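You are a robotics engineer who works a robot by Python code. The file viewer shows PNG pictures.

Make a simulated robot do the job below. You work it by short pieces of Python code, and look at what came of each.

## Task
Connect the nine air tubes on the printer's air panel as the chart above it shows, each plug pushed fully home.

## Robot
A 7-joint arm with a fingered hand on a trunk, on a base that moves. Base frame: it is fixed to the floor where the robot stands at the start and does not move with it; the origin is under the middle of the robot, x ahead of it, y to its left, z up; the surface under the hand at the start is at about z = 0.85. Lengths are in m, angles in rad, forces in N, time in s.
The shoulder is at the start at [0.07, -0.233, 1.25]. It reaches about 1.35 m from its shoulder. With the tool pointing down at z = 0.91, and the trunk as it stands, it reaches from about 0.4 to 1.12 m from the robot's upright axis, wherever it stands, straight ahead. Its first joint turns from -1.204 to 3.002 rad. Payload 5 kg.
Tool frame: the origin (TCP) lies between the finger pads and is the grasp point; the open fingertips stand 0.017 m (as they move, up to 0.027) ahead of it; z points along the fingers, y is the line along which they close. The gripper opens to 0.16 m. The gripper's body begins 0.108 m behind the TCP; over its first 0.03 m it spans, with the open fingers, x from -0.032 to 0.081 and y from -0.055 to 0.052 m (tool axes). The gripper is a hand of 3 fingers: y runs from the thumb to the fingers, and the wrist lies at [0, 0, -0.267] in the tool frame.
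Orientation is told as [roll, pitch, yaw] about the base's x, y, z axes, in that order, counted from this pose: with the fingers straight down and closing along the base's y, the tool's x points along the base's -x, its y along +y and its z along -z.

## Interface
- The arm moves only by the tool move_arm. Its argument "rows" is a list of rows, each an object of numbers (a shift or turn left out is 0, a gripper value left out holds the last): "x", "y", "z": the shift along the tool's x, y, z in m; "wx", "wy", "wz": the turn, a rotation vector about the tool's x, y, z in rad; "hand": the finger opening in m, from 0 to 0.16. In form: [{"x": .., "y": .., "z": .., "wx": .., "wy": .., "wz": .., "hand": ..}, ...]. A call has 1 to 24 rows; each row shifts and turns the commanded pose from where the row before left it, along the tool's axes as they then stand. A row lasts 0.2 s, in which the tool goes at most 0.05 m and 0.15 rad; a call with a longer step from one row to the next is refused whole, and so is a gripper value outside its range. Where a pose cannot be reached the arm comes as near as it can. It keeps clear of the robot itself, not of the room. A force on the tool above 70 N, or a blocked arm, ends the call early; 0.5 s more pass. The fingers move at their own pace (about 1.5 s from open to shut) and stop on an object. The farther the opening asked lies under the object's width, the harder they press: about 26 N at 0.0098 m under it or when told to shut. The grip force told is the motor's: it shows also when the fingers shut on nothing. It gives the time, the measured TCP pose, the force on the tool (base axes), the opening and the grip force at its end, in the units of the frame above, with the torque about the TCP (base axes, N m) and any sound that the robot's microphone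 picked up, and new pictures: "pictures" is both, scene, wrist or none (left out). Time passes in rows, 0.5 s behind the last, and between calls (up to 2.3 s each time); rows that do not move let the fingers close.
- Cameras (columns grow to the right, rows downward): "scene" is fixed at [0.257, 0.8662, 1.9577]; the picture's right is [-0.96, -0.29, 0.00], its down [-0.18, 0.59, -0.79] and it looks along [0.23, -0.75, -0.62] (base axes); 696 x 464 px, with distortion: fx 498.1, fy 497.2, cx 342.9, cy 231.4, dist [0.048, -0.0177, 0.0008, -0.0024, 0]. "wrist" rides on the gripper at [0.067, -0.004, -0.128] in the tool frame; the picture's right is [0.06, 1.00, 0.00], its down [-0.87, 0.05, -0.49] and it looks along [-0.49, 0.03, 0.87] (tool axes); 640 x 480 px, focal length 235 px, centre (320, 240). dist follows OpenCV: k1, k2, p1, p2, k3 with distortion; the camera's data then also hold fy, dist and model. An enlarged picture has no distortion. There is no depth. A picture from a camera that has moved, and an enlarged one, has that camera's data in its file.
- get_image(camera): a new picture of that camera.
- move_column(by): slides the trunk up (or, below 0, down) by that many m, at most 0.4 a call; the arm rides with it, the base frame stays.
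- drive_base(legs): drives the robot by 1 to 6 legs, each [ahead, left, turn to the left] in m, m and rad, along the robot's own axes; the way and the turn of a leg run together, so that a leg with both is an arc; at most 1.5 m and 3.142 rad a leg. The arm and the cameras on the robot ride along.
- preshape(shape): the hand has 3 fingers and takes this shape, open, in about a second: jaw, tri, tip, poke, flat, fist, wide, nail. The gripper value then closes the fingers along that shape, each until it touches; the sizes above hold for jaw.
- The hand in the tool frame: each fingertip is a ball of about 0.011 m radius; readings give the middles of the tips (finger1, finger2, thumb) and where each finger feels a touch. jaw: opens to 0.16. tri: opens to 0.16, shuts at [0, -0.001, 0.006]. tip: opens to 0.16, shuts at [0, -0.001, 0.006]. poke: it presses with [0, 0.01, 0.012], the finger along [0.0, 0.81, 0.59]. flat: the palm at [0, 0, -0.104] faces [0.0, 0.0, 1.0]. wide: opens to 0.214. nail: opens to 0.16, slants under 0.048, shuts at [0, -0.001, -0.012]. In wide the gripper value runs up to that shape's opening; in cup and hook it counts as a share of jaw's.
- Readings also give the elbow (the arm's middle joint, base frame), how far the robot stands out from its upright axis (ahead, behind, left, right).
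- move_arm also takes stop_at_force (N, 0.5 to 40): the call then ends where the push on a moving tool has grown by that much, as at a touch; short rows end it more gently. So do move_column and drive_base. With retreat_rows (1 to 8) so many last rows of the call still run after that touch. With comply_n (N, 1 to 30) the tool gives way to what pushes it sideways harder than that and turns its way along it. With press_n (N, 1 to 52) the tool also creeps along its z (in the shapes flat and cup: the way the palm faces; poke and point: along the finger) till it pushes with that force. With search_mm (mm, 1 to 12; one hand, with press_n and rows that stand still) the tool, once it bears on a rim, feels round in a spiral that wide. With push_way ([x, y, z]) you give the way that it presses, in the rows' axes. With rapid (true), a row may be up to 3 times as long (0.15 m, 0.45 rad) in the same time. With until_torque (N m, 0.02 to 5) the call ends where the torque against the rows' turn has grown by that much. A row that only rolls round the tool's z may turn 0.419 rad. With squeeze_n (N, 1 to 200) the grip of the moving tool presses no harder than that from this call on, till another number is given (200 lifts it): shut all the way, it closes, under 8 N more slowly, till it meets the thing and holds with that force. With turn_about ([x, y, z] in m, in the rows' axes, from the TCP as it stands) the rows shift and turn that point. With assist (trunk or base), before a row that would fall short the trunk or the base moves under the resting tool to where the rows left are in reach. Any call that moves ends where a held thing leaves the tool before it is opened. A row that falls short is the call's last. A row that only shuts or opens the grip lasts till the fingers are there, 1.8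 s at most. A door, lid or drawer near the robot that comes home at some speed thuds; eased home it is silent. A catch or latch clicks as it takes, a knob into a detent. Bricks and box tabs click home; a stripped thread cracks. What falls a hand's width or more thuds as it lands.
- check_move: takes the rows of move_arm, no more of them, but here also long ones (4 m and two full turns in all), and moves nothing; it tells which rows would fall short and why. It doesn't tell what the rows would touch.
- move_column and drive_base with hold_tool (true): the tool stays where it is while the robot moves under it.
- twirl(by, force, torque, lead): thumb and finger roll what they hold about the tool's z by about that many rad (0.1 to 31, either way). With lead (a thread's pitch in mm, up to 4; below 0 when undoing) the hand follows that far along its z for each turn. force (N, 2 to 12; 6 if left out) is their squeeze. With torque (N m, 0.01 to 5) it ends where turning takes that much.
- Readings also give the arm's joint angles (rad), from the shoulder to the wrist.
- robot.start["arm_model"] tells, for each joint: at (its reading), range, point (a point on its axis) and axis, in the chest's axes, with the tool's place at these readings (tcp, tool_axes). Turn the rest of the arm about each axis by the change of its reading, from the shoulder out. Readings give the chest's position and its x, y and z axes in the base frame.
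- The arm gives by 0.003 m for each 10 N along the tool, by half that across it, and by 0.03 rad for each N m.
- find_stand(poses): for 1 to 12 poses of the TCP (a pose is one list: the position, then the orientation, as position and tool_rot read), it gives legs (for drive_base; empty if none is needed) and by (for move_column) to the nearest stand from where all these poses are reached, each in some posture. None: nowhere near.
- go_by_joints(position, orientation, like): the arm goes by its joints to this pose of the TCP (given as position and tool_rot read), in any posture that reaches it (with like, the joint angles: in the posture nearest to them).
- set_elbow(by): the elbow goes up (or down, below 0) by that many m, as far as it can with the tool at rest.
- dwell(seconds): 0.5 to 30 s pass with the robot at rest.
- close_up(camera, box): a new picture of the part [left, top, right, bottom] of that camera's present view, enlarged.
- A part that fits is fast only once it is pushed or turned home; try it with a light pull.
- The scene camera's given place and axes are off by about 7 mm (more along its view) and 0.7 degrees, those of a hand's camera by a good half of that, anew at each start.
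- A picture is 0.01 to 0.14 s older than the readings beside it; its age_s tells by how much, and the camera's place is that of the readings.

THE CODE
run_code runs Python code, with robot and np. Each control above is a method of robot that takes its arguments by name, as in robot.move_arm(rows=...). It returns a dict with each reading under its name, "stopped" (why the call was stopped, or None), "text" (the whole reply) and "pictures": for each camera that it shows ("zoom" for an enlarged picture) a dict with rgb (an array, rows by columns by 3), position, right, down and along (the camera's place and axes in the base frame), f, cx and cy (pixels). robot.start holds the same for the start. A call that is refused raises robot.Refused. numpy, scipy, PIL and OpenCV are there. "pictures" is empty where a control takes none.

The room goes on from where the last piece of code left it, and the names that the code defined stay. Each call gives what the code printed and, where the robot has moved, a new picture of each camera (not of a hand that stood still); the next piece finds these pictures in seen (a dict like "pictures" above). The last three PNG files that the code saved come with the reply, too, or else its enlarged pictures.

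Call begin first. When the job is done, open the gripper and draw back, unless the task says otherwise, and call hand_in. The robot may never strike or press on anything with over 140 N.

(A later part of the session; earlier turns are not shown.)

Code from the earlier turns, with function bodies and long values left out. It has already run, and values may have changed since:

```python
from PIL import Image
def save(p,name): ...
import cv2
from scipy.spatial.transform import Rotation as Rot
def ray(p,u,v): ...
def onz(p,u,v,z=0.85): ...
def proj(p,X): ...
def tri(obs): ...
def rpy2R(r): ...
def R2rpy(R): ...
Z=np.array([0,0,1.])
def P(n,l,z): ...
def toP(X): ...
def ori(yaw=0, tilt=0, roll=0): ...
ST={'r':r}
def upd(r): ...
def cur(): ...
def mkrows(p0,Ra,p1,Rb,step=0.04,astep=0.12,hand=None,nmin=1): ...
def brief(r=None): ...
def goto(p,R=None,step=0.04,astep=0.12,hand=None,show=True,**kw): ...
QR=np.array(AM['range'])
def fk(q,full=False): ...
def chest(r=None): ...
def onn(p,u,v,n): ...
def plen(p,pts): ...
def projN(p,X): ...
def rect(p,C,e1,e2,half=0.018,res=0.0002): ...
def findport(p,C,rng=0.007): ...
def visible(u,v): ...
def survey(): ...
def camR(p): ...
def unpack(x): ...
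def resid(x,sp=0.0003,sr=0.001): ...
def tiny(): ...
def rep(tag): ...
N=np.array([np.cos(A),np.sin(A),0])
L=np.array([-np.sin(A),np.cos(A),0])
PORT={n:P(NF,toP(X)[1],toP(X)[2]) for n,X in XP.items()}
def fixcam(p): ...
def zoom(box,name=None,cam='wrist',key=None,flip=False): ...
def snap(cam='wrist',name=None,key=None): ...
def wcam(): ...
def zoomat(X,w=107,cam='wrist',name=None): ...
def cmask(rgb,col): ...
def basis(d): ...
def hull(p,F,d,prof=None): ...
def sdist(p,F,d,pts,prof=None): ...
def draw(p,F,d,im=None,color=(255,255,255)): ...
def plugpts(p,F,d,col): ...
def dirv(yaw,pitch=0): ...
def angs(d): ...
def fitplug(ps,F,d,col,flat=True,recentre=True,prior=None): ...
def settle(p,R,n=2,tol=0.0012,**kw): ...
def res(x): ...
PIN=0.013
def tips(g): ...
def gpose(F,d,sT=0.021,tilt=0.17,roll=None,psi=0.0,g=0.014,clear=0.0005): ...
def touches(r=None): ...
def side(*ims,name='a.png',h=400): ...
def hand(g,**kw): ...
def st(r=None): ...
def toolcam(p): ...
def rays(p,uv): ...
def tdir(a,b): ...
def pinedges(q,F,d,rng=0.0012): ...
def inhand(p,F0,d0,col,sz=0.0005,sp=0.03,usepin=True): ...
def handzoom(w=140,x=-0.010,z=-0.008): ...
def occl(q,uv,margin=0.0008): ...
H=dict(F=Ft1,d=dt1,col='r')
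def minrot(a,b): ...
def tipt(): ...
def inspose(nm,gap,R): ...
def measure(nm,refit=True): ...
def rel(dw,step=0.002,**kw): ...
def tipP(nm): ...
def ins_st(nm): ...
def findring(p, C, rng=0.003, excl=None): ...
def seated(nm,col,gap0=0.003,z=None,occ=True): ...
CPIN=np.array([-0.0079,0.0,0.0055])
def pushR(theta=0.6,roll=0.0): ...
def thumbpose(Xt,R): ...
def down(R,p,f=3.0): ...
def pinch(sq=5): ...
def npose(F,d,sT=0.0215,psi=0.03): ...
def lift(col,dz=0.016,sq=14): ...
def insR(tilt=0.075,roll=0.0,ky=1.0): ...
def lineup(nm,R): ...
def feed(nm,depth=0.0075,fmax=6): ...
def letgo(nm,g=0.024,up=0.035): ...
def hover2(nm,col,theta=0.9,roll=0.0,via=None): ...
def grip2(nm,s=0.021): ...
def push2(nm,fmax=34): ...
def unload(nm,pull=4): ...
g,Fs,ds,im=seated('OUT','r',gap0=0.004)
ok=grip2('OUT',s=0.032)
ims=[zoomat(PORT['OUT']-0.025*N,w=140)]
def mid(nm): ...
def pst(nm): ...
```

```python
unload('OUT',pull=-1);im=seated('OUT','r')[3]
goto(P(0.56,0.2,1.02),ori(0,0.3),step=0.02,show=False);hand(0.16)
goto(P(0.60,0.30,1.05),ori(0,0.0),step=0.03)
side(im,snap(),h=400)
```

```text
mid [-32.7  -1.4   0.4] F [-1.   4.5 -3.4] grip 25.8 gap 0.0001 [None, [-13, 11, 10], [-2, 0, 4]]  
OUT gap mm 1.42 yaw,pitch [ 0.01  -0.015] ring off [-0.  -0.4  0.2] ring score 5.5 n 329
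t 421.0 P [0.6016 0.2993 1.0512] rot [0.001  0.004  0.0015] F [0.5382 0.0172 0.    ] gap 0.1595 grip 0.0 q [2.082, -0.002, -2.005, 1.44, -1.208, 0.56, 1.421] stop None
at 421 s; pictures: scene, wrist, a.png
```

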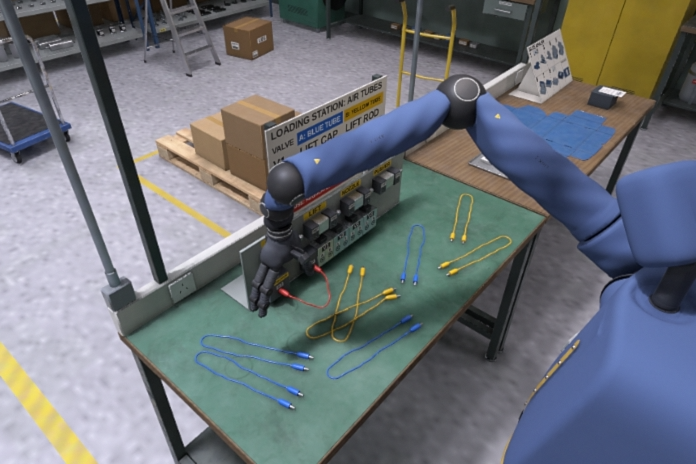

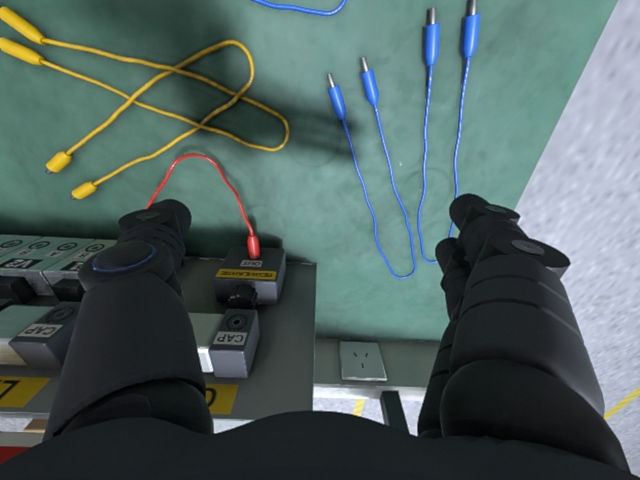

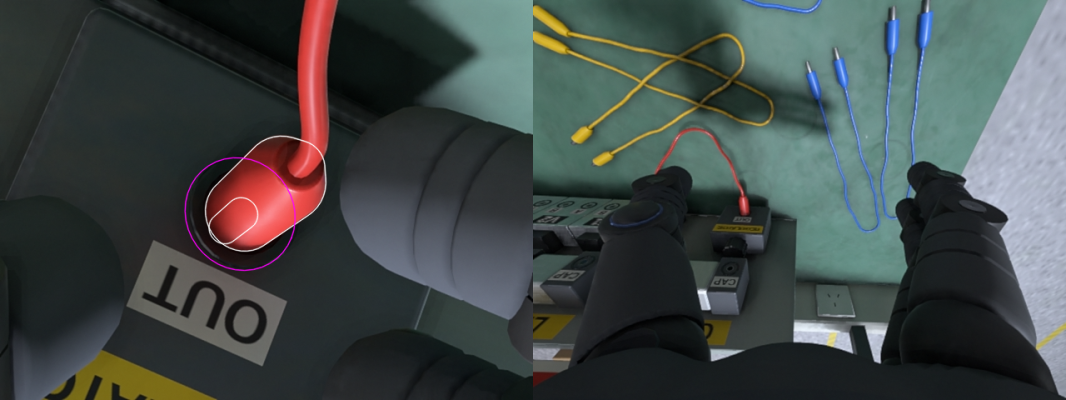

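```python
def ik(p,R,qi,c=None,Ca=None,it=80):
    if c is None: c,Ca=chest()
    pt=Ca.T@(p-c);Rt=Ca.T@R;q=np.array(qi,float)
    for i in range(it):
        pp,RR,pts,axs=fk(q,True);e=np.r_[pt-pp,Rot.from_matrix(Rt@RR.T).as_rotvec()*0.3]
        if np.linalg.norm(e)<1e-4: return q,True
        J=np.vstack([np.cross(axs,pp-pts).T,axs.T*0.3]);dq=J.T@np.linalg.solve(J@J.T+1e-4*np.eye(6),e)
        q=np.clip(q+dq*min(1,0.4/np.abs(dq).max()),QR[:,0]+0.02,QR[:,1]-0.02)
    return q,False
rng=np.random.default_rng(0);c,Ca=chest()
for pp in [(0.52,0.33),(0.40,0.03),(0.6,-0.05)]:
    sols=[]
    for k in range(60):
        q,ok=ik(P(*pp,0.85),ori(0),rng.uniform(QR[:,0],QR[:,1]))
        if ok: sols.append(q)
    sols=np.array(sols);o=np.argsort(sols[:,6]);print(pp,len(sols))
    for q in sols[o][np.linspace(0,len(o)-1,6).astype(int)]: print('  ',np.round(q,2),'elbow',np.round(toP(c+Ca@fk(q,True)[2][3]),2))
print(ST['r']['text'])
```

```text
(0.52, 0.33) 12
   [ 1.6   0.03 -1.7   1.53 -1.45  0.04  1.49] elbow [ 0.44 -0.09  1.26]
   [ 1.6   0.03 -1.7   1.53 -1.45  0.04  1.49] elbow [ 0.44 -0.09  1.26]
   [ 1.67  0.02 -1.79  1.55 -1.36  0.1   1.51] elbow [ 0.44 -0.08  1.3 ]
   [ 1.71  0.01 -1.85  1.56 -1.3   0.15  1.53] elbow [ 0.44 -0.08  1.32]
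   [ 1.79 -0.01 -1.96  1.58 -1.18  0.22  1.58] elbow [ 0.43 -0.06  1.36]
   [ 2.16 -0.28 -2.5   1.66 -0.44  0.49  1.93] elbow [0.34 0.07 1.52]
(0.4, 0.03) 11
   [ 1.62  0.6  -1.72  2.17 -1.45 -0.04  1.55] elbow [ 0.36 -0.39  1.26]
   [ 1.62  0.6  -1.72  2.17 -1.45 -0.04  1.55] elbow [ 0.36 -0.39  1.26]
   [ 1.62  0.6  -1.72  2.17 -1.45 -0.04  1.55] elbow [ 0.36 -0.39  1.26]
   [ 1.62  0.6  -1.72  2.17 -1.45 -0.04  1.55] elbow [ 0.36 -0.39  1.26]
   [ 2.02  0.45 -2.25  2.19 -0.96  0.07  1.61] elbow [ 0.36 -0.32  1.45]
   [ 2.21  0.25 -2.55  2.21 -0.62  0.12  1.68] elbow [ 0.34 -0.22  1.55]
(0.6, -0.05) 13
   [ 1.61  0.61 -1.72  1.68 -1.45  0.02  1.05] elbow [ 0.36 -0.4   1.26]
   [ 1.61  0.61 -1.72  1.68 -1.45  0.02  1.05] elbow [ 0.36 -0.4   1.26]
   [ 1.61  0.61 -1.72  1.68 -1.45  0.02  1.05] elbow [ 0.36 -0.4   1.26]
   [ 1.61  0.61 -1.72  1.68 -1.44  0.02  1.05] elbow [ 0.36 -0.4   1.26]
   [ 1.88  0.53 -2.15  1.73 -1.12  0.2   1.15] elbow [ 0.36 -0.36  1.38]
   [ 2.09  0.35 -2.55  1.76 -0.73  0.35  1.3 ] elbow [ 0.36 -0.28  1.49]
clock: 421.0
position: [0.6711, 0.033, 1.0512]
tool_rot: [0.001, 0.004, -0.411]
force: [0.5, -0.2, 0.0]
wrist_torque: [0.0, -0.01, -0.02]
finger_gap: 0.1595
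grip_force: 0.0
shape: jaw
fingertips: [[0.0151, 0.09, 0.0066], [-0.0145, 0.091, 0.0055], [0.0006, -0.0909, 0.0044]]
joint angles: [2.082, -0.002, -2.005, 1.44, -1.208, 0.56, 1.421]
elbow: [0.318, -0.2134, 1.5109]
joints allow a turn about the tool's z of: [1.571, -4.887]
trunk travel left (down, up): [-0.639, 0.301]
robot x, y, heading: [-0.1168, 0.201, -0.425]
stands out: [0.846, 0.28, 0.28, 0.315]
chest position: [-0.1125, 0.1971, 1.2486]
chest axes: [[0.9108, -0.4128, -0.005], [0.4129, 0.9108, 0.0015], [0.0039, -0.0034, 1.0]]
at 421 s; pictures: none, as the robot has not moved
```

```python
def hyaw():
    tp,tR=cur();y=toP(tR[:,1]);a=np.arctan2(-y[0],y[1]);q7=ST['r']['joint angles'][6]
    return a+2*np.pi*np.round(((1.4-q7)-a)/(2*np.pi))
def fly(p,yaw,tilt=0,roll=0,step=0.03,astep=0.14,hand=None,f=None,show=False):
    # straight move with the heading taken the way the wrist allows (yaw is not wrapped)
    p0,Ra=cur();y0=hyaw();n=int(max(1,np.ceil(abs(yaw-y0)/1.5)));Ry0=Rot.from_euler('z',-y0).as_matrix()@Ra;Ry1=ori(0,tilt,roll)
    rv=Rot.from_matrix(Ry0.T@Ry1).as_rotvec();rows=[];pa,Rb=p0,Ra
    for i in range(1,n+1):
        t=i/n;pb=p0+(p-p0)*t;Rc=Rot.from_euler('z',y0+(yaw-y0)*t).as_matrix()@Ry0@Rot.from_rotvec(rv*t).as_matrix()
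        rows+=mkrows(pa,Rb,pb,Rc,step,astep,hand);pa,Rb=pb,Rc
    kw={} if f is None else dict(stop_at_force=f)
    for i in range(0,len(rows),24):
        r=upd(robot.move_arm(rows=rows[i:i+24],**kw))
        if r['stopped']: print('fly stopped:',r['stopped']);brief();return False
    if show: brief()
    return True
def shape(s):
    if ST['r']['shape']!=s: upd(robot.preshape(shape=s))
def findplugs(p,col):
    m=cmask(p['rgb'],col);g=np.arange(0.2,0.85,0.001);h=np.arange(-0.8,0.7,0.001)
    X=g[:,None,None]*N+h[None,:,None]*L+0.8565*Z;dep=(X-p['position'])@p['along'];uv=projN(p,X).astype(np.float32)
    t=cv2.remap(m,uv[...,0]-0.5,uv[...,1]-0.5,cv2.INTER_NEAREST)*(dep>0.05);t=cv2.morphologyEx(t.astype(np.uint8),cv2.MORPH_CLOSE,np.ones((3,3),np.uint8))
    o=cv2.morphologyEx(t,cv2.MORPH_OPEN,cv2.getStructuringElement(cv2.MORPH_ELLIPSE,(10,10)));n,lab,stt,ce=cv2.connectedComponentsWithStats(o);out=[]
    for i in range(1,n):
        if stt[i,4]<230: continue
        ij=np.argwhere(lab==i).astype(float);c=ij.mean(0);w,v=np.linalg.eigh(np.cov((ij-c).T));a=v[:,1]
        allp=np.argwhere(t>0)-c;al=allp@a;near=(np.linalg.norm(allp,axis=1)<32)&(np.abs(al)>19)
        if np.sum(al[near]>0)>np.sum(al[near]<0): a=-a
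        C=P(g[0]+c[0]*0.001,h[0]+c[1]*0.001,0.8565);d=a[0]*N+a[1]*L;out.append((C+0.016*d,d,int(stt[i,4])))
    return out
def plugs(col,show=True):
    p=snap();o=findplugs(p,col)
    if show:
        for F,d,a in o: print(col,np.round(toP(F)[:2],4),round(angs(d)[0],2),a)
    return o
def refit(F,d,col,w=116,recentre=True):
    z=zoomat(F-0.015*d,w=w);F1,d1,e=fitplug(z,F,d,col,recentre=recentre);print('fit',np.round(toP(F1)[:2],4),round(angs(d1)[0],3),'err',round(e,2))
    return F1,d1,e,draw(z,F1,d1)
fly(P(0.53,0.35,0.97),0.3)
o=plugs('b');ims=[];B=[]
for F,d,a in o:
    if toP(F)[1]<0.6 and toP(F)[0]>0.42 and a<900:
        F,d,e,im=refit(F,d,'b');ims.append(im);B.append((F,d))
side(*ims[:4],h=300)
```

```text
b [0.4493 0.4476] -2.86 557
b [0.4589 0.4096] -2.93 498
b [0.5012 0.3464] -2.69 473
b [0.5185 0.31  ] -2.68 451
fit [0.4484 0.4474] -2.906 err 0.14
fit [0.4576 0.4084] -2.91 err 0.09
fit [0.5004 0.3457] -2.704 err 0.11
fit [0.5172 0.3094] -2.706 err 0.06
at 422 s; pictures: scene, wrist, a.png
```

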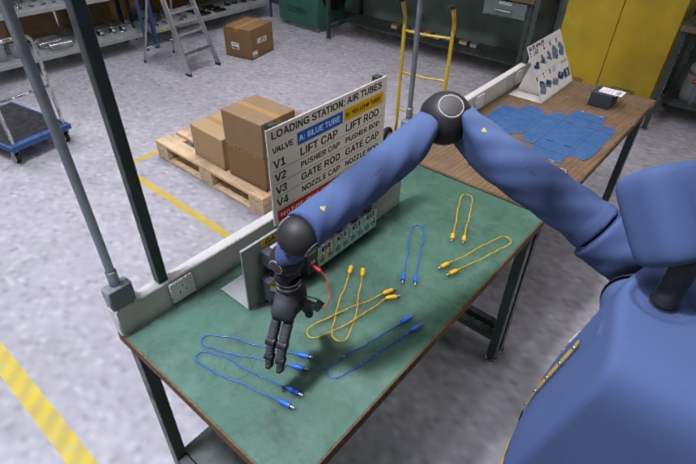

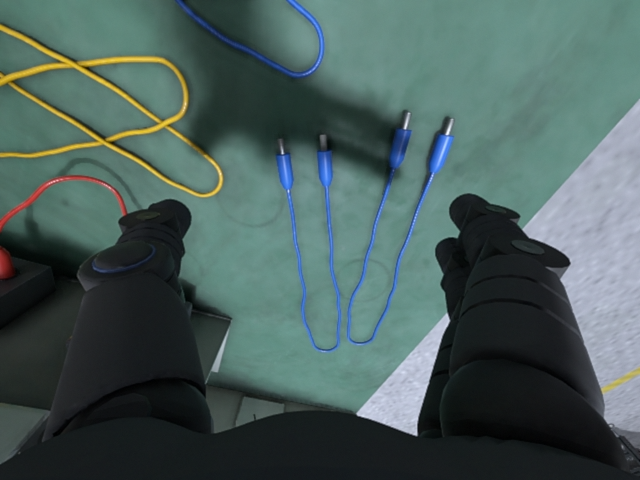

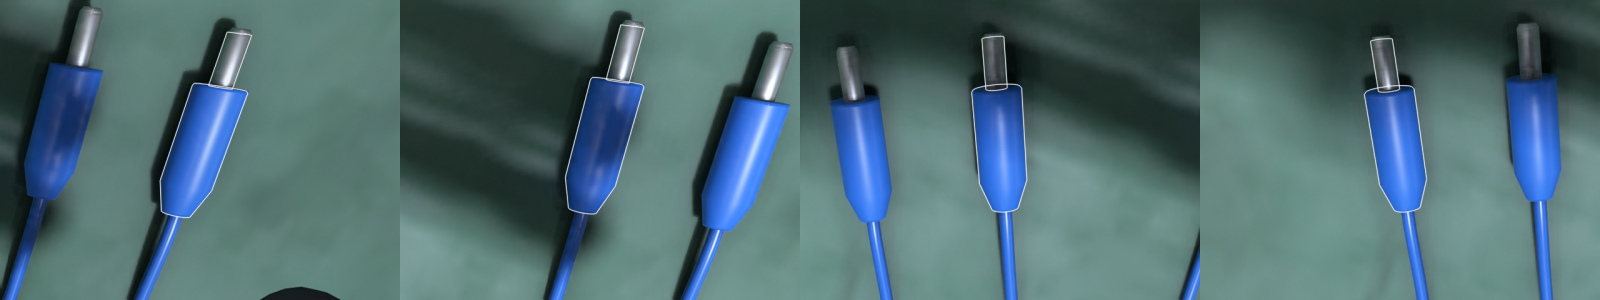

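```python
def shove(X,yaw,dvec,pusher='thumb'):
    # open jaw; one side of the hand is lowered to the bench at X and moved by dvec
    shape('jaw');
    if ST['r']['finger_gap']<0.15: hand(0.16)
    roll=0.14 if pusher=='thumb' else -0.14;R=ori(yaw,0,roll);T=np.array(ST['r']['fingertips']);t=np.array([0,-0.092,0.005]) if pusher=='thumb' else np.array([0,0.091,0.006])
    X=X.copy();X[2]=0.8625;p=X-R@t
    if not fly(p+0.07*Z,yaw,0,roll): return False
    goto(p+0.018*Z,R,step=0.012,show=False,stop_at_force=3);settle(p+0.018*Z,R,tol=0.0008,stop_at_force=3)
    r=goto(p-0.004*Z,R,step=0.002,stop_at_force=2.5,show=False);tp,tR=cur();zt=(tp+tR@t)[2];print('tip z',round(zt,4),touches())
    if zt>0.8675: rel(0.04*Z,step=0.01);return False
    rel(0.0015*Z)
    r=rel(dvec,step=0.003,stop_at_force=4)
    if r['stopped']: print(r['stopped'])
    rel(-0.003*dvec/np.linalg.norm(dvec)+0.002*Z);rel(0.05*Z,step=0.012);return True
def perp(d): return np.cross(Z,d)
(F2,d2),(F,d)=B[2],B[3]
X=((F-0.017*d)+(F2-0.017*d2))/2
print(shove(X,angs(d)[0]+np.pi,0.034*perp(d)))
fly(P(0.52,0.30,0.96),0.45);o=plugs('b')
```

```text
tip z 0.8605 {'touch': [None, None, [0.0002, -0.0935, 0.0159]]}
True
b [0.4597 0.4071] -2.77 477
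b [0.5009 0.347 ] -2.67 464
b [0.5336 0.2807] -2.56 430
at 438 s; pictures: scene, wrist
```

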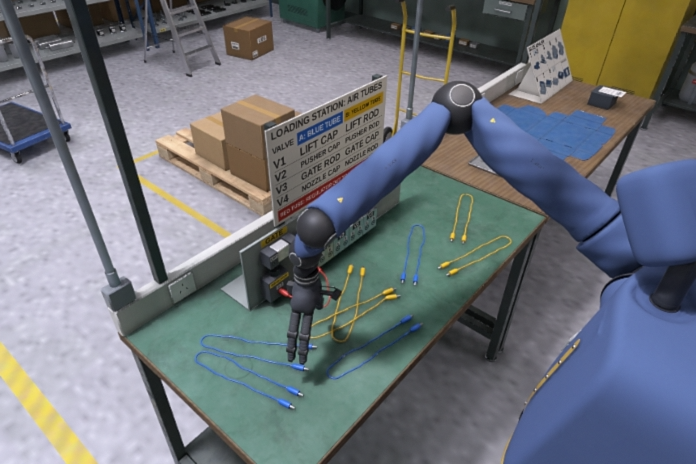

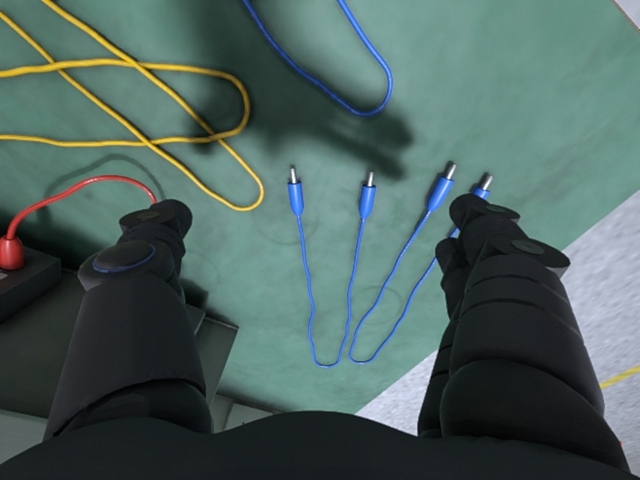

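```python
F,d,a=o[2];F,d,e,im=refit(F,d,'b')
print(shove(F-0.014*d+0.020*perp(d),angs(d)[0]+np.pi,0.03*perp(d)))
def down(R,p,f=3.0):
    q=p.copy();q[2]=0.8485
    goto(q+0.018*Z,R,step=0.012,stop_at_force=4,show=False);settle(q+0.016*Z,R,tol=0.0009,stop_at_force=4)
    r=goto(q-0.004*Z,R,step=0.002,stop_at_force=f,show=False)
    r=upd(robot.move_arm(rows=[dict(z=0)]*2,press_n=3));tp,tR=cur()
    print('down z',round(tp[2],4),'off',np.round(toP(tp-q)[:2]*1000,1),'F',round(r['force'][2],1),[None if t is None else np.round(np.array(t)*1000).astype(int).tolist() for t in r.get('touch',[])])
    return tp[2]<0.8505
def gs():
    r=ST['r'];print('gap',r['finger_gap'],'grip',r['grip_force'],'F',np.round(toP(r['force']),1),[None if t is None else np.round(np.array(t)*1000).astype(int).tolist() for t in r.get('touch',[])],r.get('heard',''))
def pinch(sq=5):
    r=upd(robot.move_arm(rows=[dict(hand=0.0)],squeeze_n=sq,press_n=3));r=upd(robot.dwell(seconds=0.7));gs();return r
def lift(col,dz=0.016,sq=14,rev=False):
    p0,Ra=cur();r=goto(p0+dz*Z,Ra,step=0.008,show=False)
    r=upd(robot.move_arm(rows=[dict(hand=0.0)]+[dict(z=0)]*3,squeeze_n=sq));gs()
    if rev: return handzoom(w=140,x=0)['rgb']
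    z=handzoom(w=116);F_,d_,im,e=inhand(z,np.array([-0.0215,-0.001,-0.0085]),tdir(-0.0,0),col,sz=0.001,sp=0.04);print('inhand',np.round(F_*1000,1),np.round(d_,3),round(e,2))
    H.update(F=F_,d=d_,col=col,F0=F_,d0=d_);return im
def inrange(y):
    while y<-1.6: y+=2*np.pi
    while y>4.6: y-=2*np.pi
    return y
def grasp(F,d,col,rev=False,yaw=None,sT=None,g=0.024,fit=True):
    sT=sT or (0.014 if rev else 0.0215)
    y=inrange(angs(d)[0]+(np.pi if rev else 0.03)) if yaw is None else yaw
    p=F-sT*d;p[2]=0.8485;tp,_=cur()
    if tp[2]<0.9: rel((0.92-tp[2])*Z,step=0.015)
    shape('nail')
    if not fly(p+0.06*Z,y,hand=0.044): return None
    ims=[]
    if fit:
        F1,d1,e,im=refit(F,d,col,recentre=False);ims.append(im)
        if e>0.3 or np.linalg.norm(F1-F)>0.008: print('poor fit');return False,ims
        F,d=F1,d1
    y1=angs(d)[0]+(np.pi if rev else 0.03);y=y1+2*np.pi*np.round((y-y1)/(2*np.pi));R=ori(y)
    p=F-sT*d+0.001*R[:,1];p[2]=0.8485
    hand(g)
    if not down(R,p): ims.append(handzoom(w=200)['rgb']);return False,ims
    r=pinch(5);ims.append(lift(col,rev=rev));t=ST['r'].get('touch',[None]*3)
    return all(x is not None for x in t) and ST['r']['finger_gap']>0.003,ims
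ok,ims=grasp(F,d,'b',rev=True);print(ok);side(*ims)
```

```text
fit [0.5317 0.2794] -2.568 err 0.09
tip z 0.8598 {'touch': [None, None, [0.0006, -0.0942, 0.0148]]}
True
fit [0.5316 0.2801] -2.559 err 0.05
down z 0.8483 off [-2.7  0.4] F 3.7 [None, [-18, 18, -1], None]
gap 0.009 grip 5.1 F [-0.3  0.4  2.4] [[13, 9, -7], [-15, 6, -8], [0, -7, -10]] 
gap 0.0077 grip 10.0 F [ 1.  -0.  -0.1] [[11, 6, -10], [-16, 5, -10], [-1, -7, -11]] 
True
at 465 s; pictures: scene, wrist, a.png
```

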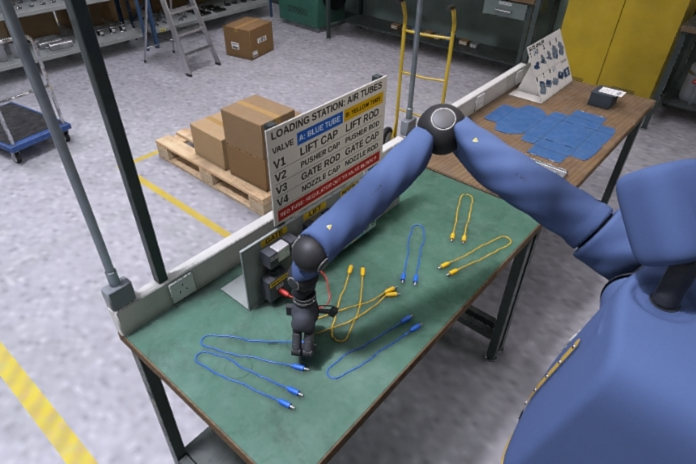

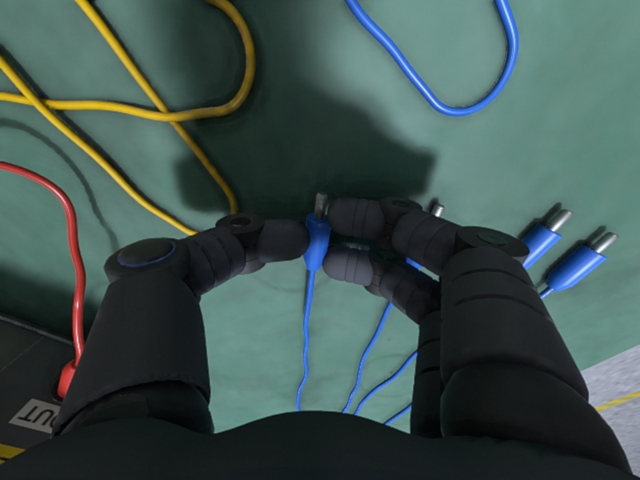

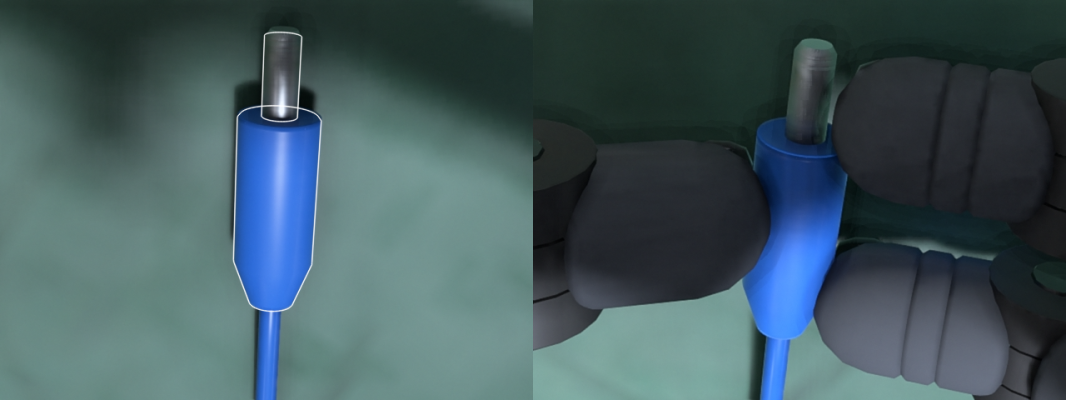

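```python
def putdown(g=0.03,up=0.06):
    tp,tR=cur();q=tp.copy();q[2]=0.8445
    goto(q,tR,step=0.003,stop_at_force=2.5,show=False);print('put z',round(cur()[0][2],4))
    hand(g);rel(up*Z,step=0.012)
putdown()
def topview(p,n0=0.26,n1=0.78,l0=-0.5,l1=0.55,res=0.001,z=0.853):
    g=np.arange(n1,n0,-res);h=np.arange(l1,l0,-res);X=g[:,None,None]*N+h[None,:,None]*L+z*Z
    Y=X-p['position'];dep=Y@p['along'];x=Y@p['right']/dep;y=Y@p['down']/dep
    if p.get('dist') is not None:
        k1,k2,p1,p2,k3=p['dist'];r2=x*x+y*y;k=1+k1*r2+k2*r2*r2;x,y=x*k+2*p1*x*y+p2*(r2+2*x*x),y*k+p1*(r2+2*y*y)+2*p2*x*y
    u=(p['cx']+p['f']*x-0.5).astype(np.float32);v=(p['cy']+p.get('fy',p['f'])*y-0.5).astype(np.float32);u[dep<0.03]=-1
    return cv2.remap(p['rgb'],u,v,cv2.INTER_LINEAR)
def gridon(im,n0=0.26,n1=0.78,l0=-0.5,l1=0.55,res=0.001):
    im=im.copy()
    for n in np.arange(0.3,n1,0.1):
        for l in np.arange(-0.8,0.8,0.1):
            if l0<l<l1 and n>n0: cv2.drawMarker(im,(int(round((l1-l)/res)),int(round((n1-n)/res))),(255,255,255),cv2.MARKER_CROSS,7,1)
        cv2.putText(im,'%.1f'%n,(2,int((n1-n)/res)+4),0,0.45,(255,255,255),1,cv2.LINE_AA)
    for l in np.arange(-0.8,0.8,0.1):
        if l0<l<l1: cv2.putText(im,'%.1f'%(round(l,1)+0),(int((l1-l)/res)-12,im.shape[0]-4),0,0.45,(255,255,255),1,cv2.LINE_AA)
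    return im
def overview(l=0.0,n=0.56,z=1.12,name='a.png',span=0.45):
    shape('jaw')
    if cur()[0][2]<0.95: rel((0.97-cur()[0][2])*Z-0.02*N,step=0.015)
    fly(P(n,l,z),0,-0.15,hand=0.16)
    kw=dict(l0=l-span,l1=l+span)
    za=zoom([0,0,400,300]);zb=zoom([240,0,640,300]);a=topview(za,**kw);b=topview(zb,**kw)
    im=np.where((a.sum(2,keepdims=True)>b.sum(2,keepdims=True)),a,b)
    im=gridon(im,**kw);Image.fromarray(im).save(name);return im
overview(0.05);o=plugs('y');o=plugs('b')
```

```text
put z 0.8477
y [ 0.4015 -0.2318] 1.31 414
y [ 0.4408 -0.2413] 1.3 413
y [ 0.489  -0.0354] 1.64 1148
y [ 0.4916 -0.3935] 1.98 478
y [ 0.6309 -0.0641] -0.75 391
y [ 0.6667 -0.0473] -1.06 389
y [0.7859 0.2711] 1.55 1226
b [0.3541 0.0194] -1.77 523
b [0.3927 0.0107] -1.79 491
b [0.4534 0.4432] -2.66 536
b [ 0.4644 -0.1243] 2.08 522
b [0.4626 0.4049] -2.71 455
b [0.4871 0.386 ] -2.71 464
b [ 0.5    -0.1057] 2.07 550
b [0.5641 0.3013] 0.56 419
at 474 s; pictures: scene, wrist, a.png
```

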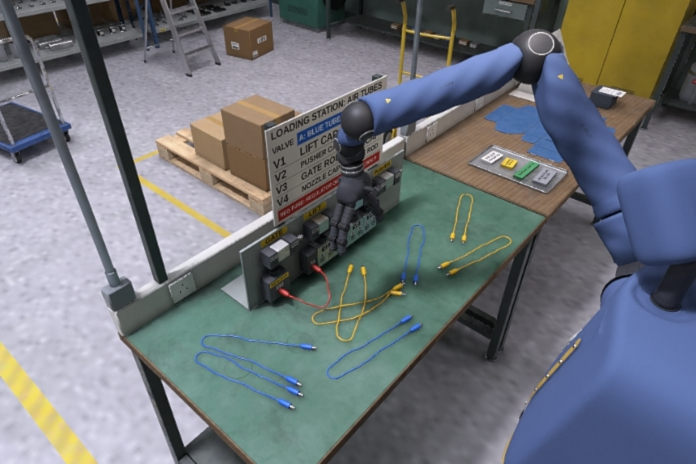

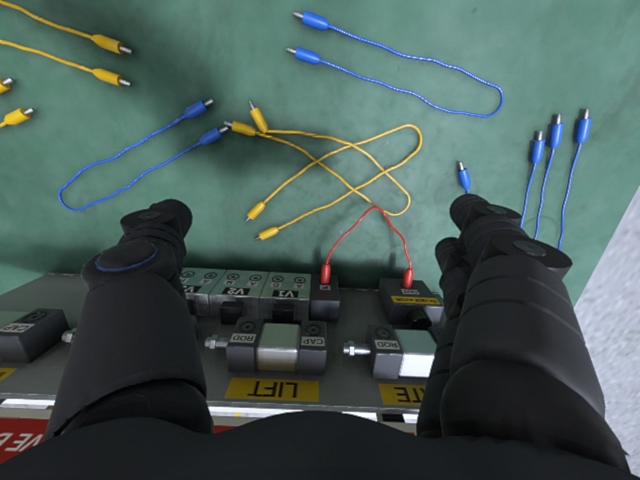

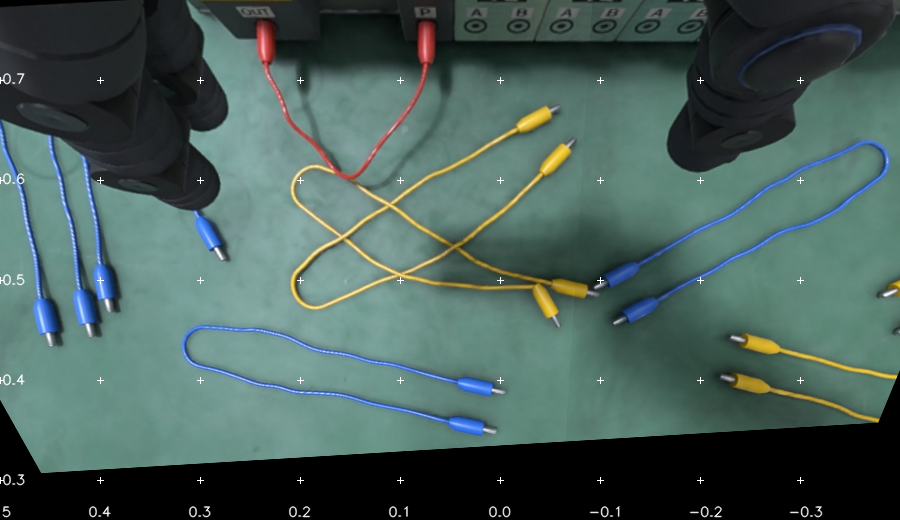

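```python
fly(P(0.39,0.03,0.96),1.36)
F,d,e,im=refit(P(0.3927,0.0107,0.8565),dirv(-1.79),'b');F2,d2,e,im2=refit(P(0.354,0.0194,0.8565),dirv(-1.77),'b')
X=((F-0.013*d)+(F2-0.013*d2))/2
print(shove(X,angs(d)[0]+np.pi,0.034*perp(d)))
fly(P(0.42,0.03,0.97),0.5);o=plugs('b');tiny()
```

```text
fit [0.3907 0.0085] -1.793 err 0.07
fit [0.3518 0.017 ] -1.789 err 0.06
tip z 0.8618 {'touch': [None, None, [-0.0003, -0.093, 0.0163]]}
True
b [0.3527 0.0204] -1.8 509
b [0.4259 0.0064] -1.57 460
b [ 0.4634 -0.1245] 2.09 466
b [ 0.4983 -0.1059] 2.12 501
b [0.5374 0.2844] -2.51 560
at 492 s; pictures: scene, wrist, t.png
```

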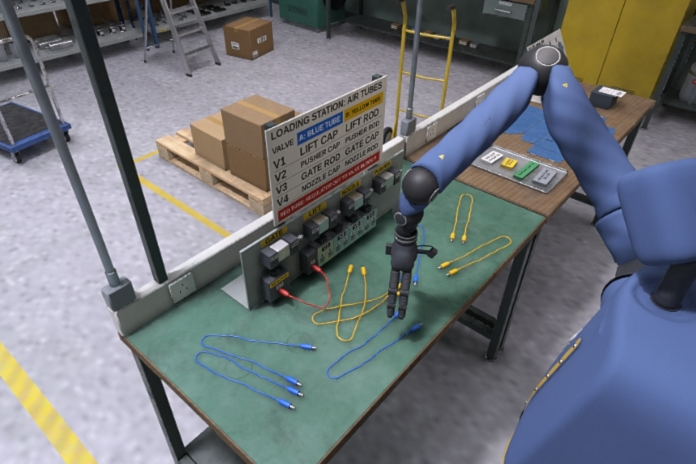

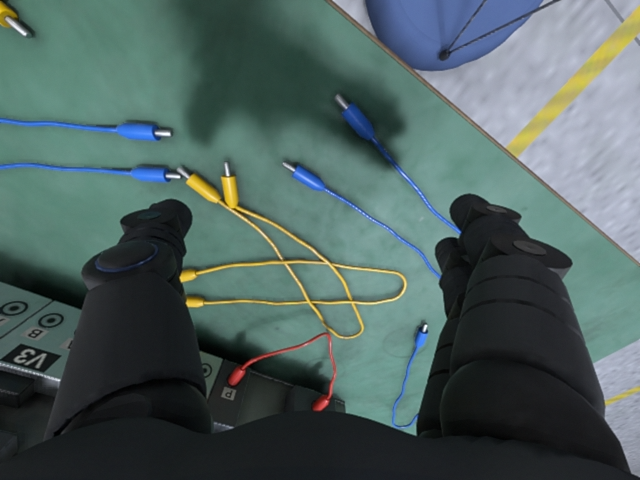

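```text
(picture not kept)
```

```python
F,d,e,im=refit(P(0.4259,0.0064,0.8565),dirv(-1.57),'b')
p0,Ra=cur()
for y in (-1.4,-1.5,-1.6):
    print(y,robot.check_move(rows=mkrows(p0,Ra,P(0.425,0.027,0.85),ori(y),step=0.05,astep=0.15))['text'][:300])
print(ST['r']['joint angles']);tiny()
```

```text
fit [0.425  0.0049] -1.582 err 0.08
-1.4 every row is in reach
fingertips at the last pose, as now bent (base frame): [[0.494, -0.152, 0.843], [0.486, -0.181, 0.842], [0.312, -0.123, 0.843]]
-1.5 every row is in reach
fingertips at the last pose, as now bent (base frame): [[0.492, -0.161, 0.843], [0.481, -0.189, 0.842], [0.315, -0.114, 0.843]]
-1.6 would fall short: row 14 (row 14: joint 5, 7 at its end (1 is at the shoulder); short by 0.004 m and 0.087 rad; the last pose is in reach with the trunk moved by -0.1 m; with assist the robot looks for a place from which the rows are in reach)
fingertips at the last pose, as now bent (base frame): [
[2.169, 0.487, -2.147, 2.183, -1.061, 0.283, 1.105]
at 492 s; pictures: scene, wrist, t.png
```

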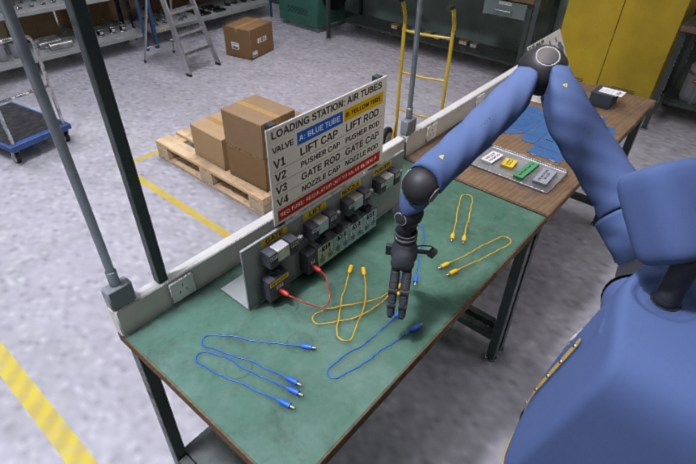

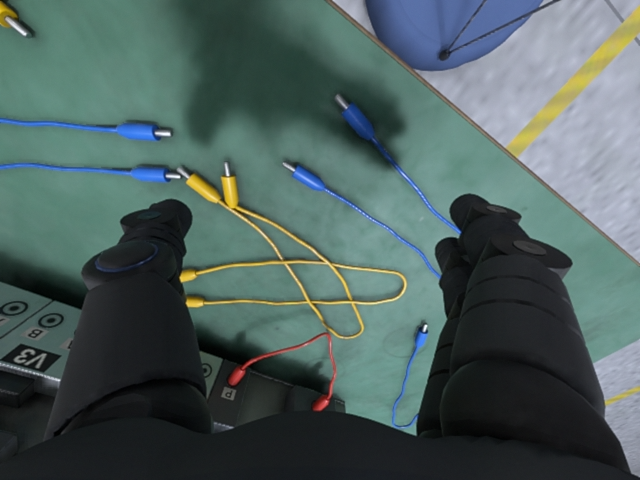

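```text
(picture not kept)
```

```python
def grasp(F,d,col,rev=False,yaw=None,sT=None,g=0.024,fit=True,ymin=-9):
    sT=sT or (0.016 if rev else 0.0215)
    y=inrange(angs(d)[0]+(np.pi if rev else 0.03)) if yaw is None else yaw
    p=F-sT*d;p[2]=0.8485;tp,_=cur()
    if tp[2]<0.9: rel((0.92-tp[2])*Z,step=0.015)
    shape('nail')
    if not fly(p+0.06*Z,max(y,ymin),hand=0.044): return False,[]
    ims=[]
    if fit:
        F1,d1,e,im=refit(F,d,col,recentre=False);ims.append(im)
        if e>0.3 or np.linalg.norm(F1-F)>0.008: print('poor fit');return False,ims
        F,d=F1,d1
    y1=angs(d)[0]+(np.pi if rev else 0.03);y=y1+2*np.pi*np.round((y-y1)/(2*np.pi));R=ori(max(y,ymin))
    p=F-sT*d+0.001*R[:,1];p[2]=0.8485
    hand(g)
    if not down(R,p): ims.append(handzoom(w=200)['rgb']);return False,ims
    r=pinch(5);ims.append(lift(col,rev=rev));t=ST['r'].get('touch',[None]*3)
    return all(x is not None for x in t) and ST['r']['finger_gap']>0.003,ims
ok,ims=grasp(F,d,'b',yaw=-1.55,ymin=-1.45);print(ok)
if ok:
    fly(P(0.46,0.0,0.89),-1.1,step=0.012,astep=0.08,f=4) and fly(P(0.53,-0.005,0.90),-0.4,step=0.012,astep=0.08,f=4) and fly(P(0.62,0.024,0.905),0,0.06,0.3,step=0.012,astep=0.08,f=4)
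    gs()
side(*ims,h=360)
```

```text
fit [0.4271 0.0037] -1.581 err 0.09
down z 0.8479 off [ 1.4 -0.4] F 2.8 [[17, 18, -2], [-12, 20, -2], [0, -24, -3]]
gap 0.0077 grip 5.2 F [ 0.9 -0.1  2.4] [[12, 7, -8], [-14, 5, -10], [-1, -10, -10]] 
gap 0.0059 grip 10.2 F [ 0.7  0.9 -0.4] [[12, 4, -10], [-14, 4, -10], [-2, -7, -10]] 
inhand [-21.7  -2.7  -9. ] [-0.992 -0.123 -0.025] 0.11
True
gap 0.0059 grip 10.0 F [ 0.5  0.3 -0.5] [[12, 4, -10], [-14, 5, -10], [-2, -7, -12]]
at 517 s; pictures: scene, wrist, a.png
```

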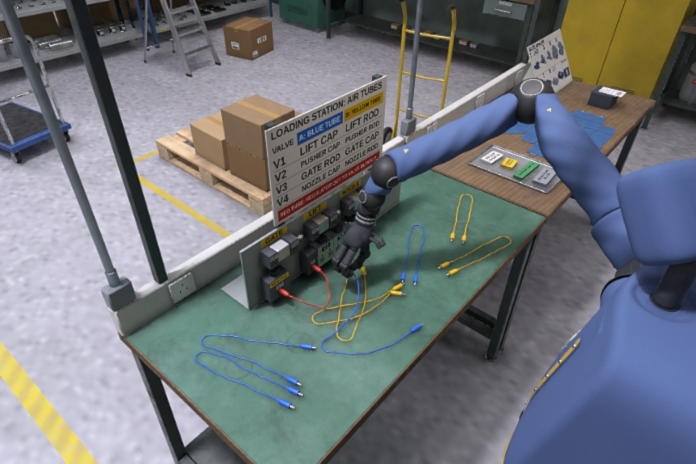

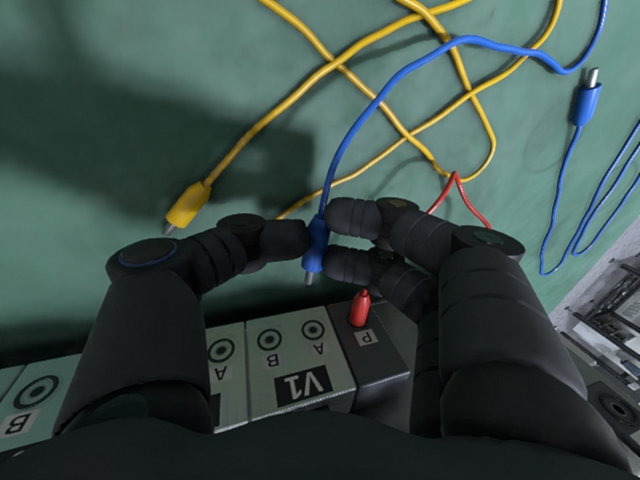

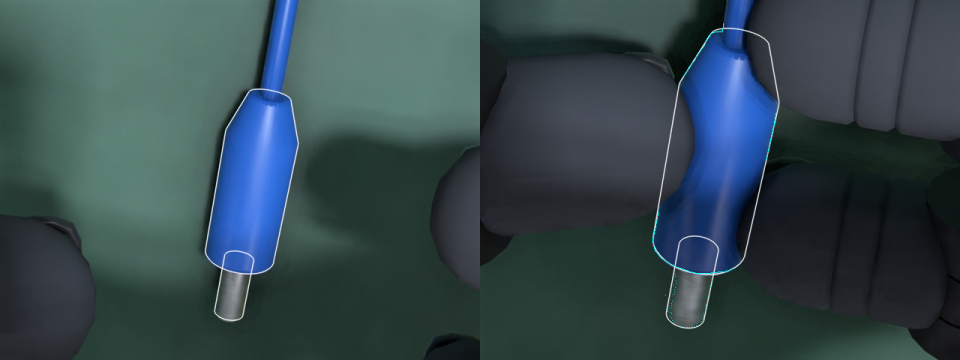

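```python
def recheck():
    z=handzoom(w=116);F_,d_,im,e=inhand(z,H['F'],H['d'],H['col'],sz=0.0008,sp=0.03);print('inhand',np.round(F_*1000,1),np.round(d_,3),round(e,2))
    H.update(F=F_,d=d_,F0=F_,d0=d_);return im
def measure(nm,refit=True):
    tp,tR=cur();z=zoomat((PORT[nm]+tp+tR@(H['F']-0.025*H['d']))/2,w=150);im=z['rgb']
    if refit:
        F_,d_,im,e=inhand(z,H['F0'],H['d0'],H['col'],sz=0.0003,sp=0.015)
        sh=(F_+PIN*d_-H['F0']-PIN*H['d0'])*1000;H.update(F=F_,d=d_)
    X,s,pim=findport(z,PORT[nm],rng=0.004)
    tip=z['tp']+z['tR']@tipt()
    print('score',round(s,1),'img',np.round(toP(X-tip)*1000,1),'abs',np.round(toP(PORT[nm]-tip)*1000,1),'dir',np.round(toP(z['tR']@H['d']),3),'tip shift',np.round(sh,1))
    u,v=proj(z,X);im=im.copy();cv2.circle(im,(int(u),int(v)),2,(255,0,255),-1)
    return X-tip,PORT[nm]-tip,s,im
def lineup(nm,R):
    r=goto(inspose(nm,0.022,R)+0.004*Z,R,step=0.006,astep=0.06,stop_at_force=3,show=False)
    if r['stopped']: brief();return None
    r=goto(inspose(nm,0.010,R),R,step=0.003,stop_at_force=3,show=False)
    if r['stopped']: brief();return None
    for i in range(4):
        a,b,s,im=measure(nm)
        m=(a+b)/2 if s>6 else b
        if s>6: m=m+0.3*((a-b)@L)*L
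        e=m-(m@N)*N;ne=np.linalg.norm(e);gain=0.8 if ne>0.002 else 0.55
        if ne<0.0011 or i==3: break
        rel(gain*e+(m@N-0.009)*N*0.7)
    H['m']=(m@N)*N+gain*e
    return im
def ins_st(nm):
    r=ST['r'];print('tip-port',np.round(tipP(nm),1),'F',np.round(toP(r['force']),1),'T',np.round(toP(r['wrist_torque']),2),'grip',r['grip_force'],r.get('heard',''),(r['stopped'] or '')[:40])
def feed(nm,depth=0.0075,fmax=6.5):
    m=H['m'];r=rel(m-0.002*N,stop_at_force=3);ins_st(nm);adv=-0.002
    if r['stopped']: return False
    for i in range(12):
        s=0.003 if adv<0.006 else 0.0015;r=rel(s*N,step=0.001,stop_at_force=5);adv+=s;ins_st(nm)
        if toP(r['force'])[0]<-fmax or tipP(nm)[0]>depth*1000+1 or adv>=depth+0.004 or (r['stopped'] and tipP(nm)[0]<4): break
    return tipP(nm)[0]>5.5
im0=recheck()
R=insR(0.075,0.5,ky=0.6);im=lineup('V1A',R)
if im is not None:
    ok=feed('V1A');print(ok)
    side(im,handzoom(w=200,x=-0.02),zoomat(PORT['V1A']+0.04*Z-0.03*N,w=116,cam='scene'),h=400)
```

```text
inhand [-22.8  -2.7  -7.8] [-0.993 -0.117 -0.022] 0.13
score 14.2 img [ 8.6 -0.4  1. ] abs [ 8.6 -0.2  1.1] dir [ 0.994 -0.092  0.063] tip shift [ 0.  -0.1 -0.1]
score 13.2 img [9.2 0.8 0.2] abs [ 9.2 -0.1  0.1] dir [ 0.994 -0.093  0.064] tip shift [ 0.  -0.1 -0.1]
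tip-port [-3.3  0.7  1.7] F [-0.3 -0.3 -0.3] T [ 0.02  0.01 -0.01] grip 10.1  
tip-port [0.3 1.1 1.3] F [-0.1 -0.  -1.1] T [-0.03  0.03 -0.02] grip 9.9  
tip-port [3.8 0.7 2.4] F [-3.4 -1.  -0.3] T [ 0.01 -0.03 -0.03] grip 13.9  
tip-port [5.3 0.5 1.5] F [-2.5 -1.4  0.5] T [ 0.04 -0.02 -0.02] grip 14.2  stopped in row 3: the force on the tool 
tip-port [5.5 0.7 1.2] F [-4.1 -1.3  1.1] T [-0.   -0.04 -0.04] grip 13.8  
tip-port [ 5.4  1.1 -0.2] F [-6.1 -2.3  0.8] T [ 0.02 -0.08 -0.06] grip 14.2  
tip-port [6.9 0.8 1.3] F [-10.3  -1.7   1. ] T [ 0.   -0.11 -0.1 ] grip 14.5  
True
at 528 s; pictures: scene, wrist, a.png
```

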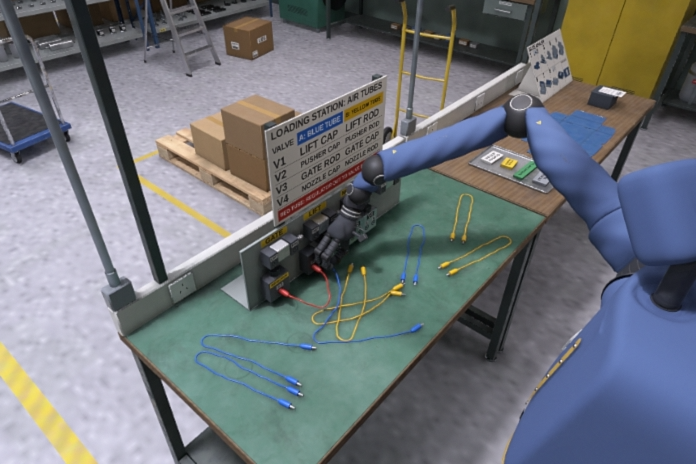

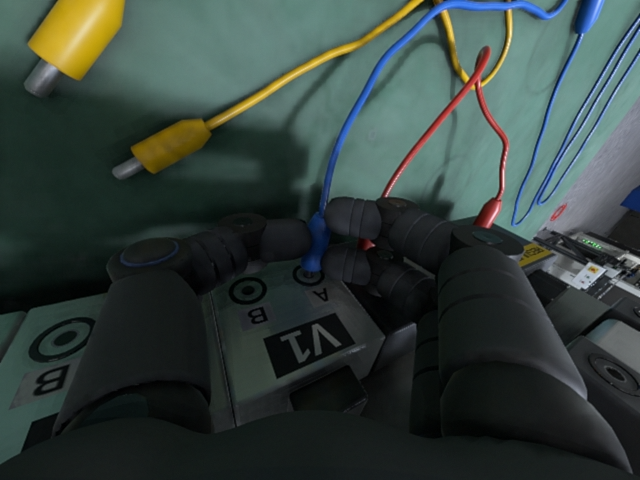

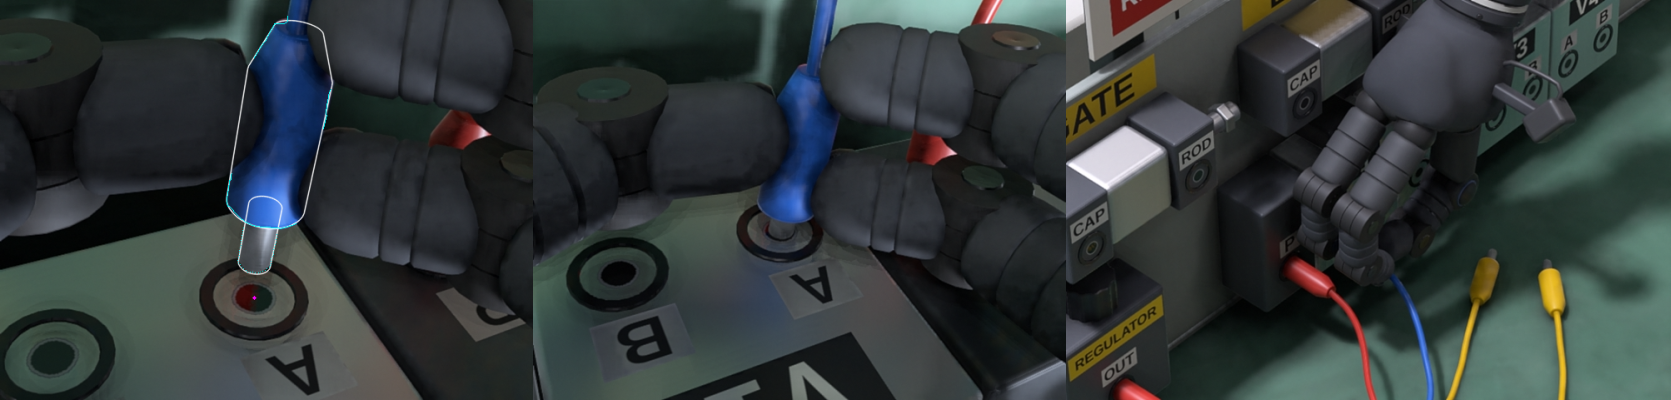

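```python
LOG=[]
def pst(nm,show=True):
    r=ST['r'];s=' '.join(map(str,['mid',np.round(mid(nm)*1000,1),'F',np.round(toP(r['force']),1),'grip',r['grip_force'],r.get('heard',''),(r['stopped'] or '')[:30]]))
    LOG.append(s)
    if show: print(s)
def grip2(nm,s=0.031):
    R2=H['R2'];Cw=H['Fs']-s*H['ds'];tgt=Cw-R2@(CPIN+[0,0,-0.0005])
    pre=tgt-0.012*R2[:,2]+0.004*Z
    r=goto(pre,R2,step=0.005,stop_at_force=3,hand=0.026,show=False)
    if not r['stopped']:
        settle(pre,R2,stop_at_force=3);r=goto(tgt,R2,step=0.003,stop_at_force=3,show=False)
    if r['stopped']: print('approach stopped',touches());pst(nm);return False
    r=upd(robot.move_arm(rows=[dict(hand=0.0)]+[dict(z=0)]*4,squeeze_n=5));gs();pst(nm)
    r=upd(robot.move_arm(rows=[dict(hand=0.0)]+[dict(z=0)]*2,squeeze_n=10))
    t=r.get('touch',[None]*3)
    return t[1] is not None and t[2] is not None
def push2(nm,fmax=29,tries=3):
    e=mid(nm);rel(-0.6*e[2]*Z-0.6*e[1]*L)
    r=upd(robot.move_arm(rows=[dict(hand=0.0)]+[dict(z=0)]*3,squeeze_n=200));pst(nm)
    if 'snap' in str(r.get('heard','')): return True
    for k,(ol,oz) in enumerate([(0,0),(-0.0008,0.0008),(0.0008,0.0008),(0,-0.0008)][:tries]):
        for i in range(16):
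            f=toP(ST['r']['force']);s=0.0025 if f[0]>-12 else 0.0013;e=mid(nm)-[0,ol,oz]
            lat=np.clip(-0.55*e[1:],-0.0015,0.0015)
            for j in (0,1):
                if abs(f[1+j])>6 and f[1+j]*lat[j]<0: lat[j]=0
            if np.linalg.norm(e[1:])>0.002 and f[0]<-8: s=0.0003
            r=rel(s*N+lat[0]*L+lat[1]*Z,step=0.00075,stop_at_force=15);sn='snap' in str(r.get('heard',''));pst(nm,show=sn)
            if sn: print('snap after',i+1,'steps, before:',LOG[-2]);return True
            t=r.get('touch',[None]*3)
            if t[1] is None or t[2] is None: print('lost touch');gs();return False
            if toP(r['force'])[0]<-fmax or mid(nm)[0]>-0.022: break
        print('no snap:',LOG[-1])
        if mid(nm)[0]>-0.024: return False
        for i in range(6):
            if toP(ST['r']['force'])[0]>-10: break
            rel(-0.003*N,step=0.001)
    return False
def unload(nm):
    for i in range(14):
        f=toP(ST['r']['force'])[0]
        if f>-3: break
        r=rel(-(0.003 if f<-10 else 0.0015)*N,step=0.001)
    hand(0.022)
    tp,tR=cur();r=rel(-0.03*tR[:,2]+0.018*Z,step=0.005,stop_at_force=5)
    if r['stopped']: print(r['stopped'])
def stage2(nm,col,roll):
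    letgo(nm,g=0.022);ims=[hover2(nm,col,roll=roll)]
    if not(0.003<H['g']<0.010): print('odd gap');return False,ims
    if not grip2(nm): ims.append(zoomat(PORT[nm]-0.03*N,w=160));return False,ims
    s=push2(nm);ims.append(zoomat(PORT[nm]-0.03*N,w=160))
    if s: unload(nm);ims.append(seated(nm,col)[3])
    return s,ims
s,ims=stage2('V1A','b',0.35);print(s);side(*ims,h=360)
```

```text
tip-port [6.5 0.1 2.1] F [ 0.7  0.1 -0.2] T [ 0.02 -0.    0.  ] grip 0.0  
t 546.7 P [0.6579 0.0181 0.9282] rot [ 0.048  -0.947   0.2085] F [0.0858 0.8016 0.2   ] gap 0.0349 grip 0.1 q [1.838, 0.726, -2.152, 2.119, -0.499, -0.806, 0.792] stop None
V1A gap mm 6.52 yaw,pitch [-0.099  0.051] ring off [-0.   0.5  0.6] ring score 7.5 n 396
gap 0.0052 grip 5.0 F [ 0.9 -0.5  0.4] [None, [-12, 5, 6], [-7, -7, 5]] 
mid [-34.8   3.5  -2.7] F [ 0.9 -0.5  0.4] grip 5.0  
mid [-33.9   1.8   0.4] F [-0.6  0.1  0.7] grip 11.4  
mid [-26.9   0.7   0.9] F [-15.    0.8  -2.3] grip 26.3 snap 
snap after 9 steps, before: mid [-31.3   0.6   0.7] F [-21.4  -0.4  -1.7] grip 26.7  
V1A gap mm -2.38 yaw,pitch [-0.013  0.001] ring off [-0.   0.5  0.1] ring score 8.1 n 361
True
at 570 s; pictures: scene, wrist, a.png
```

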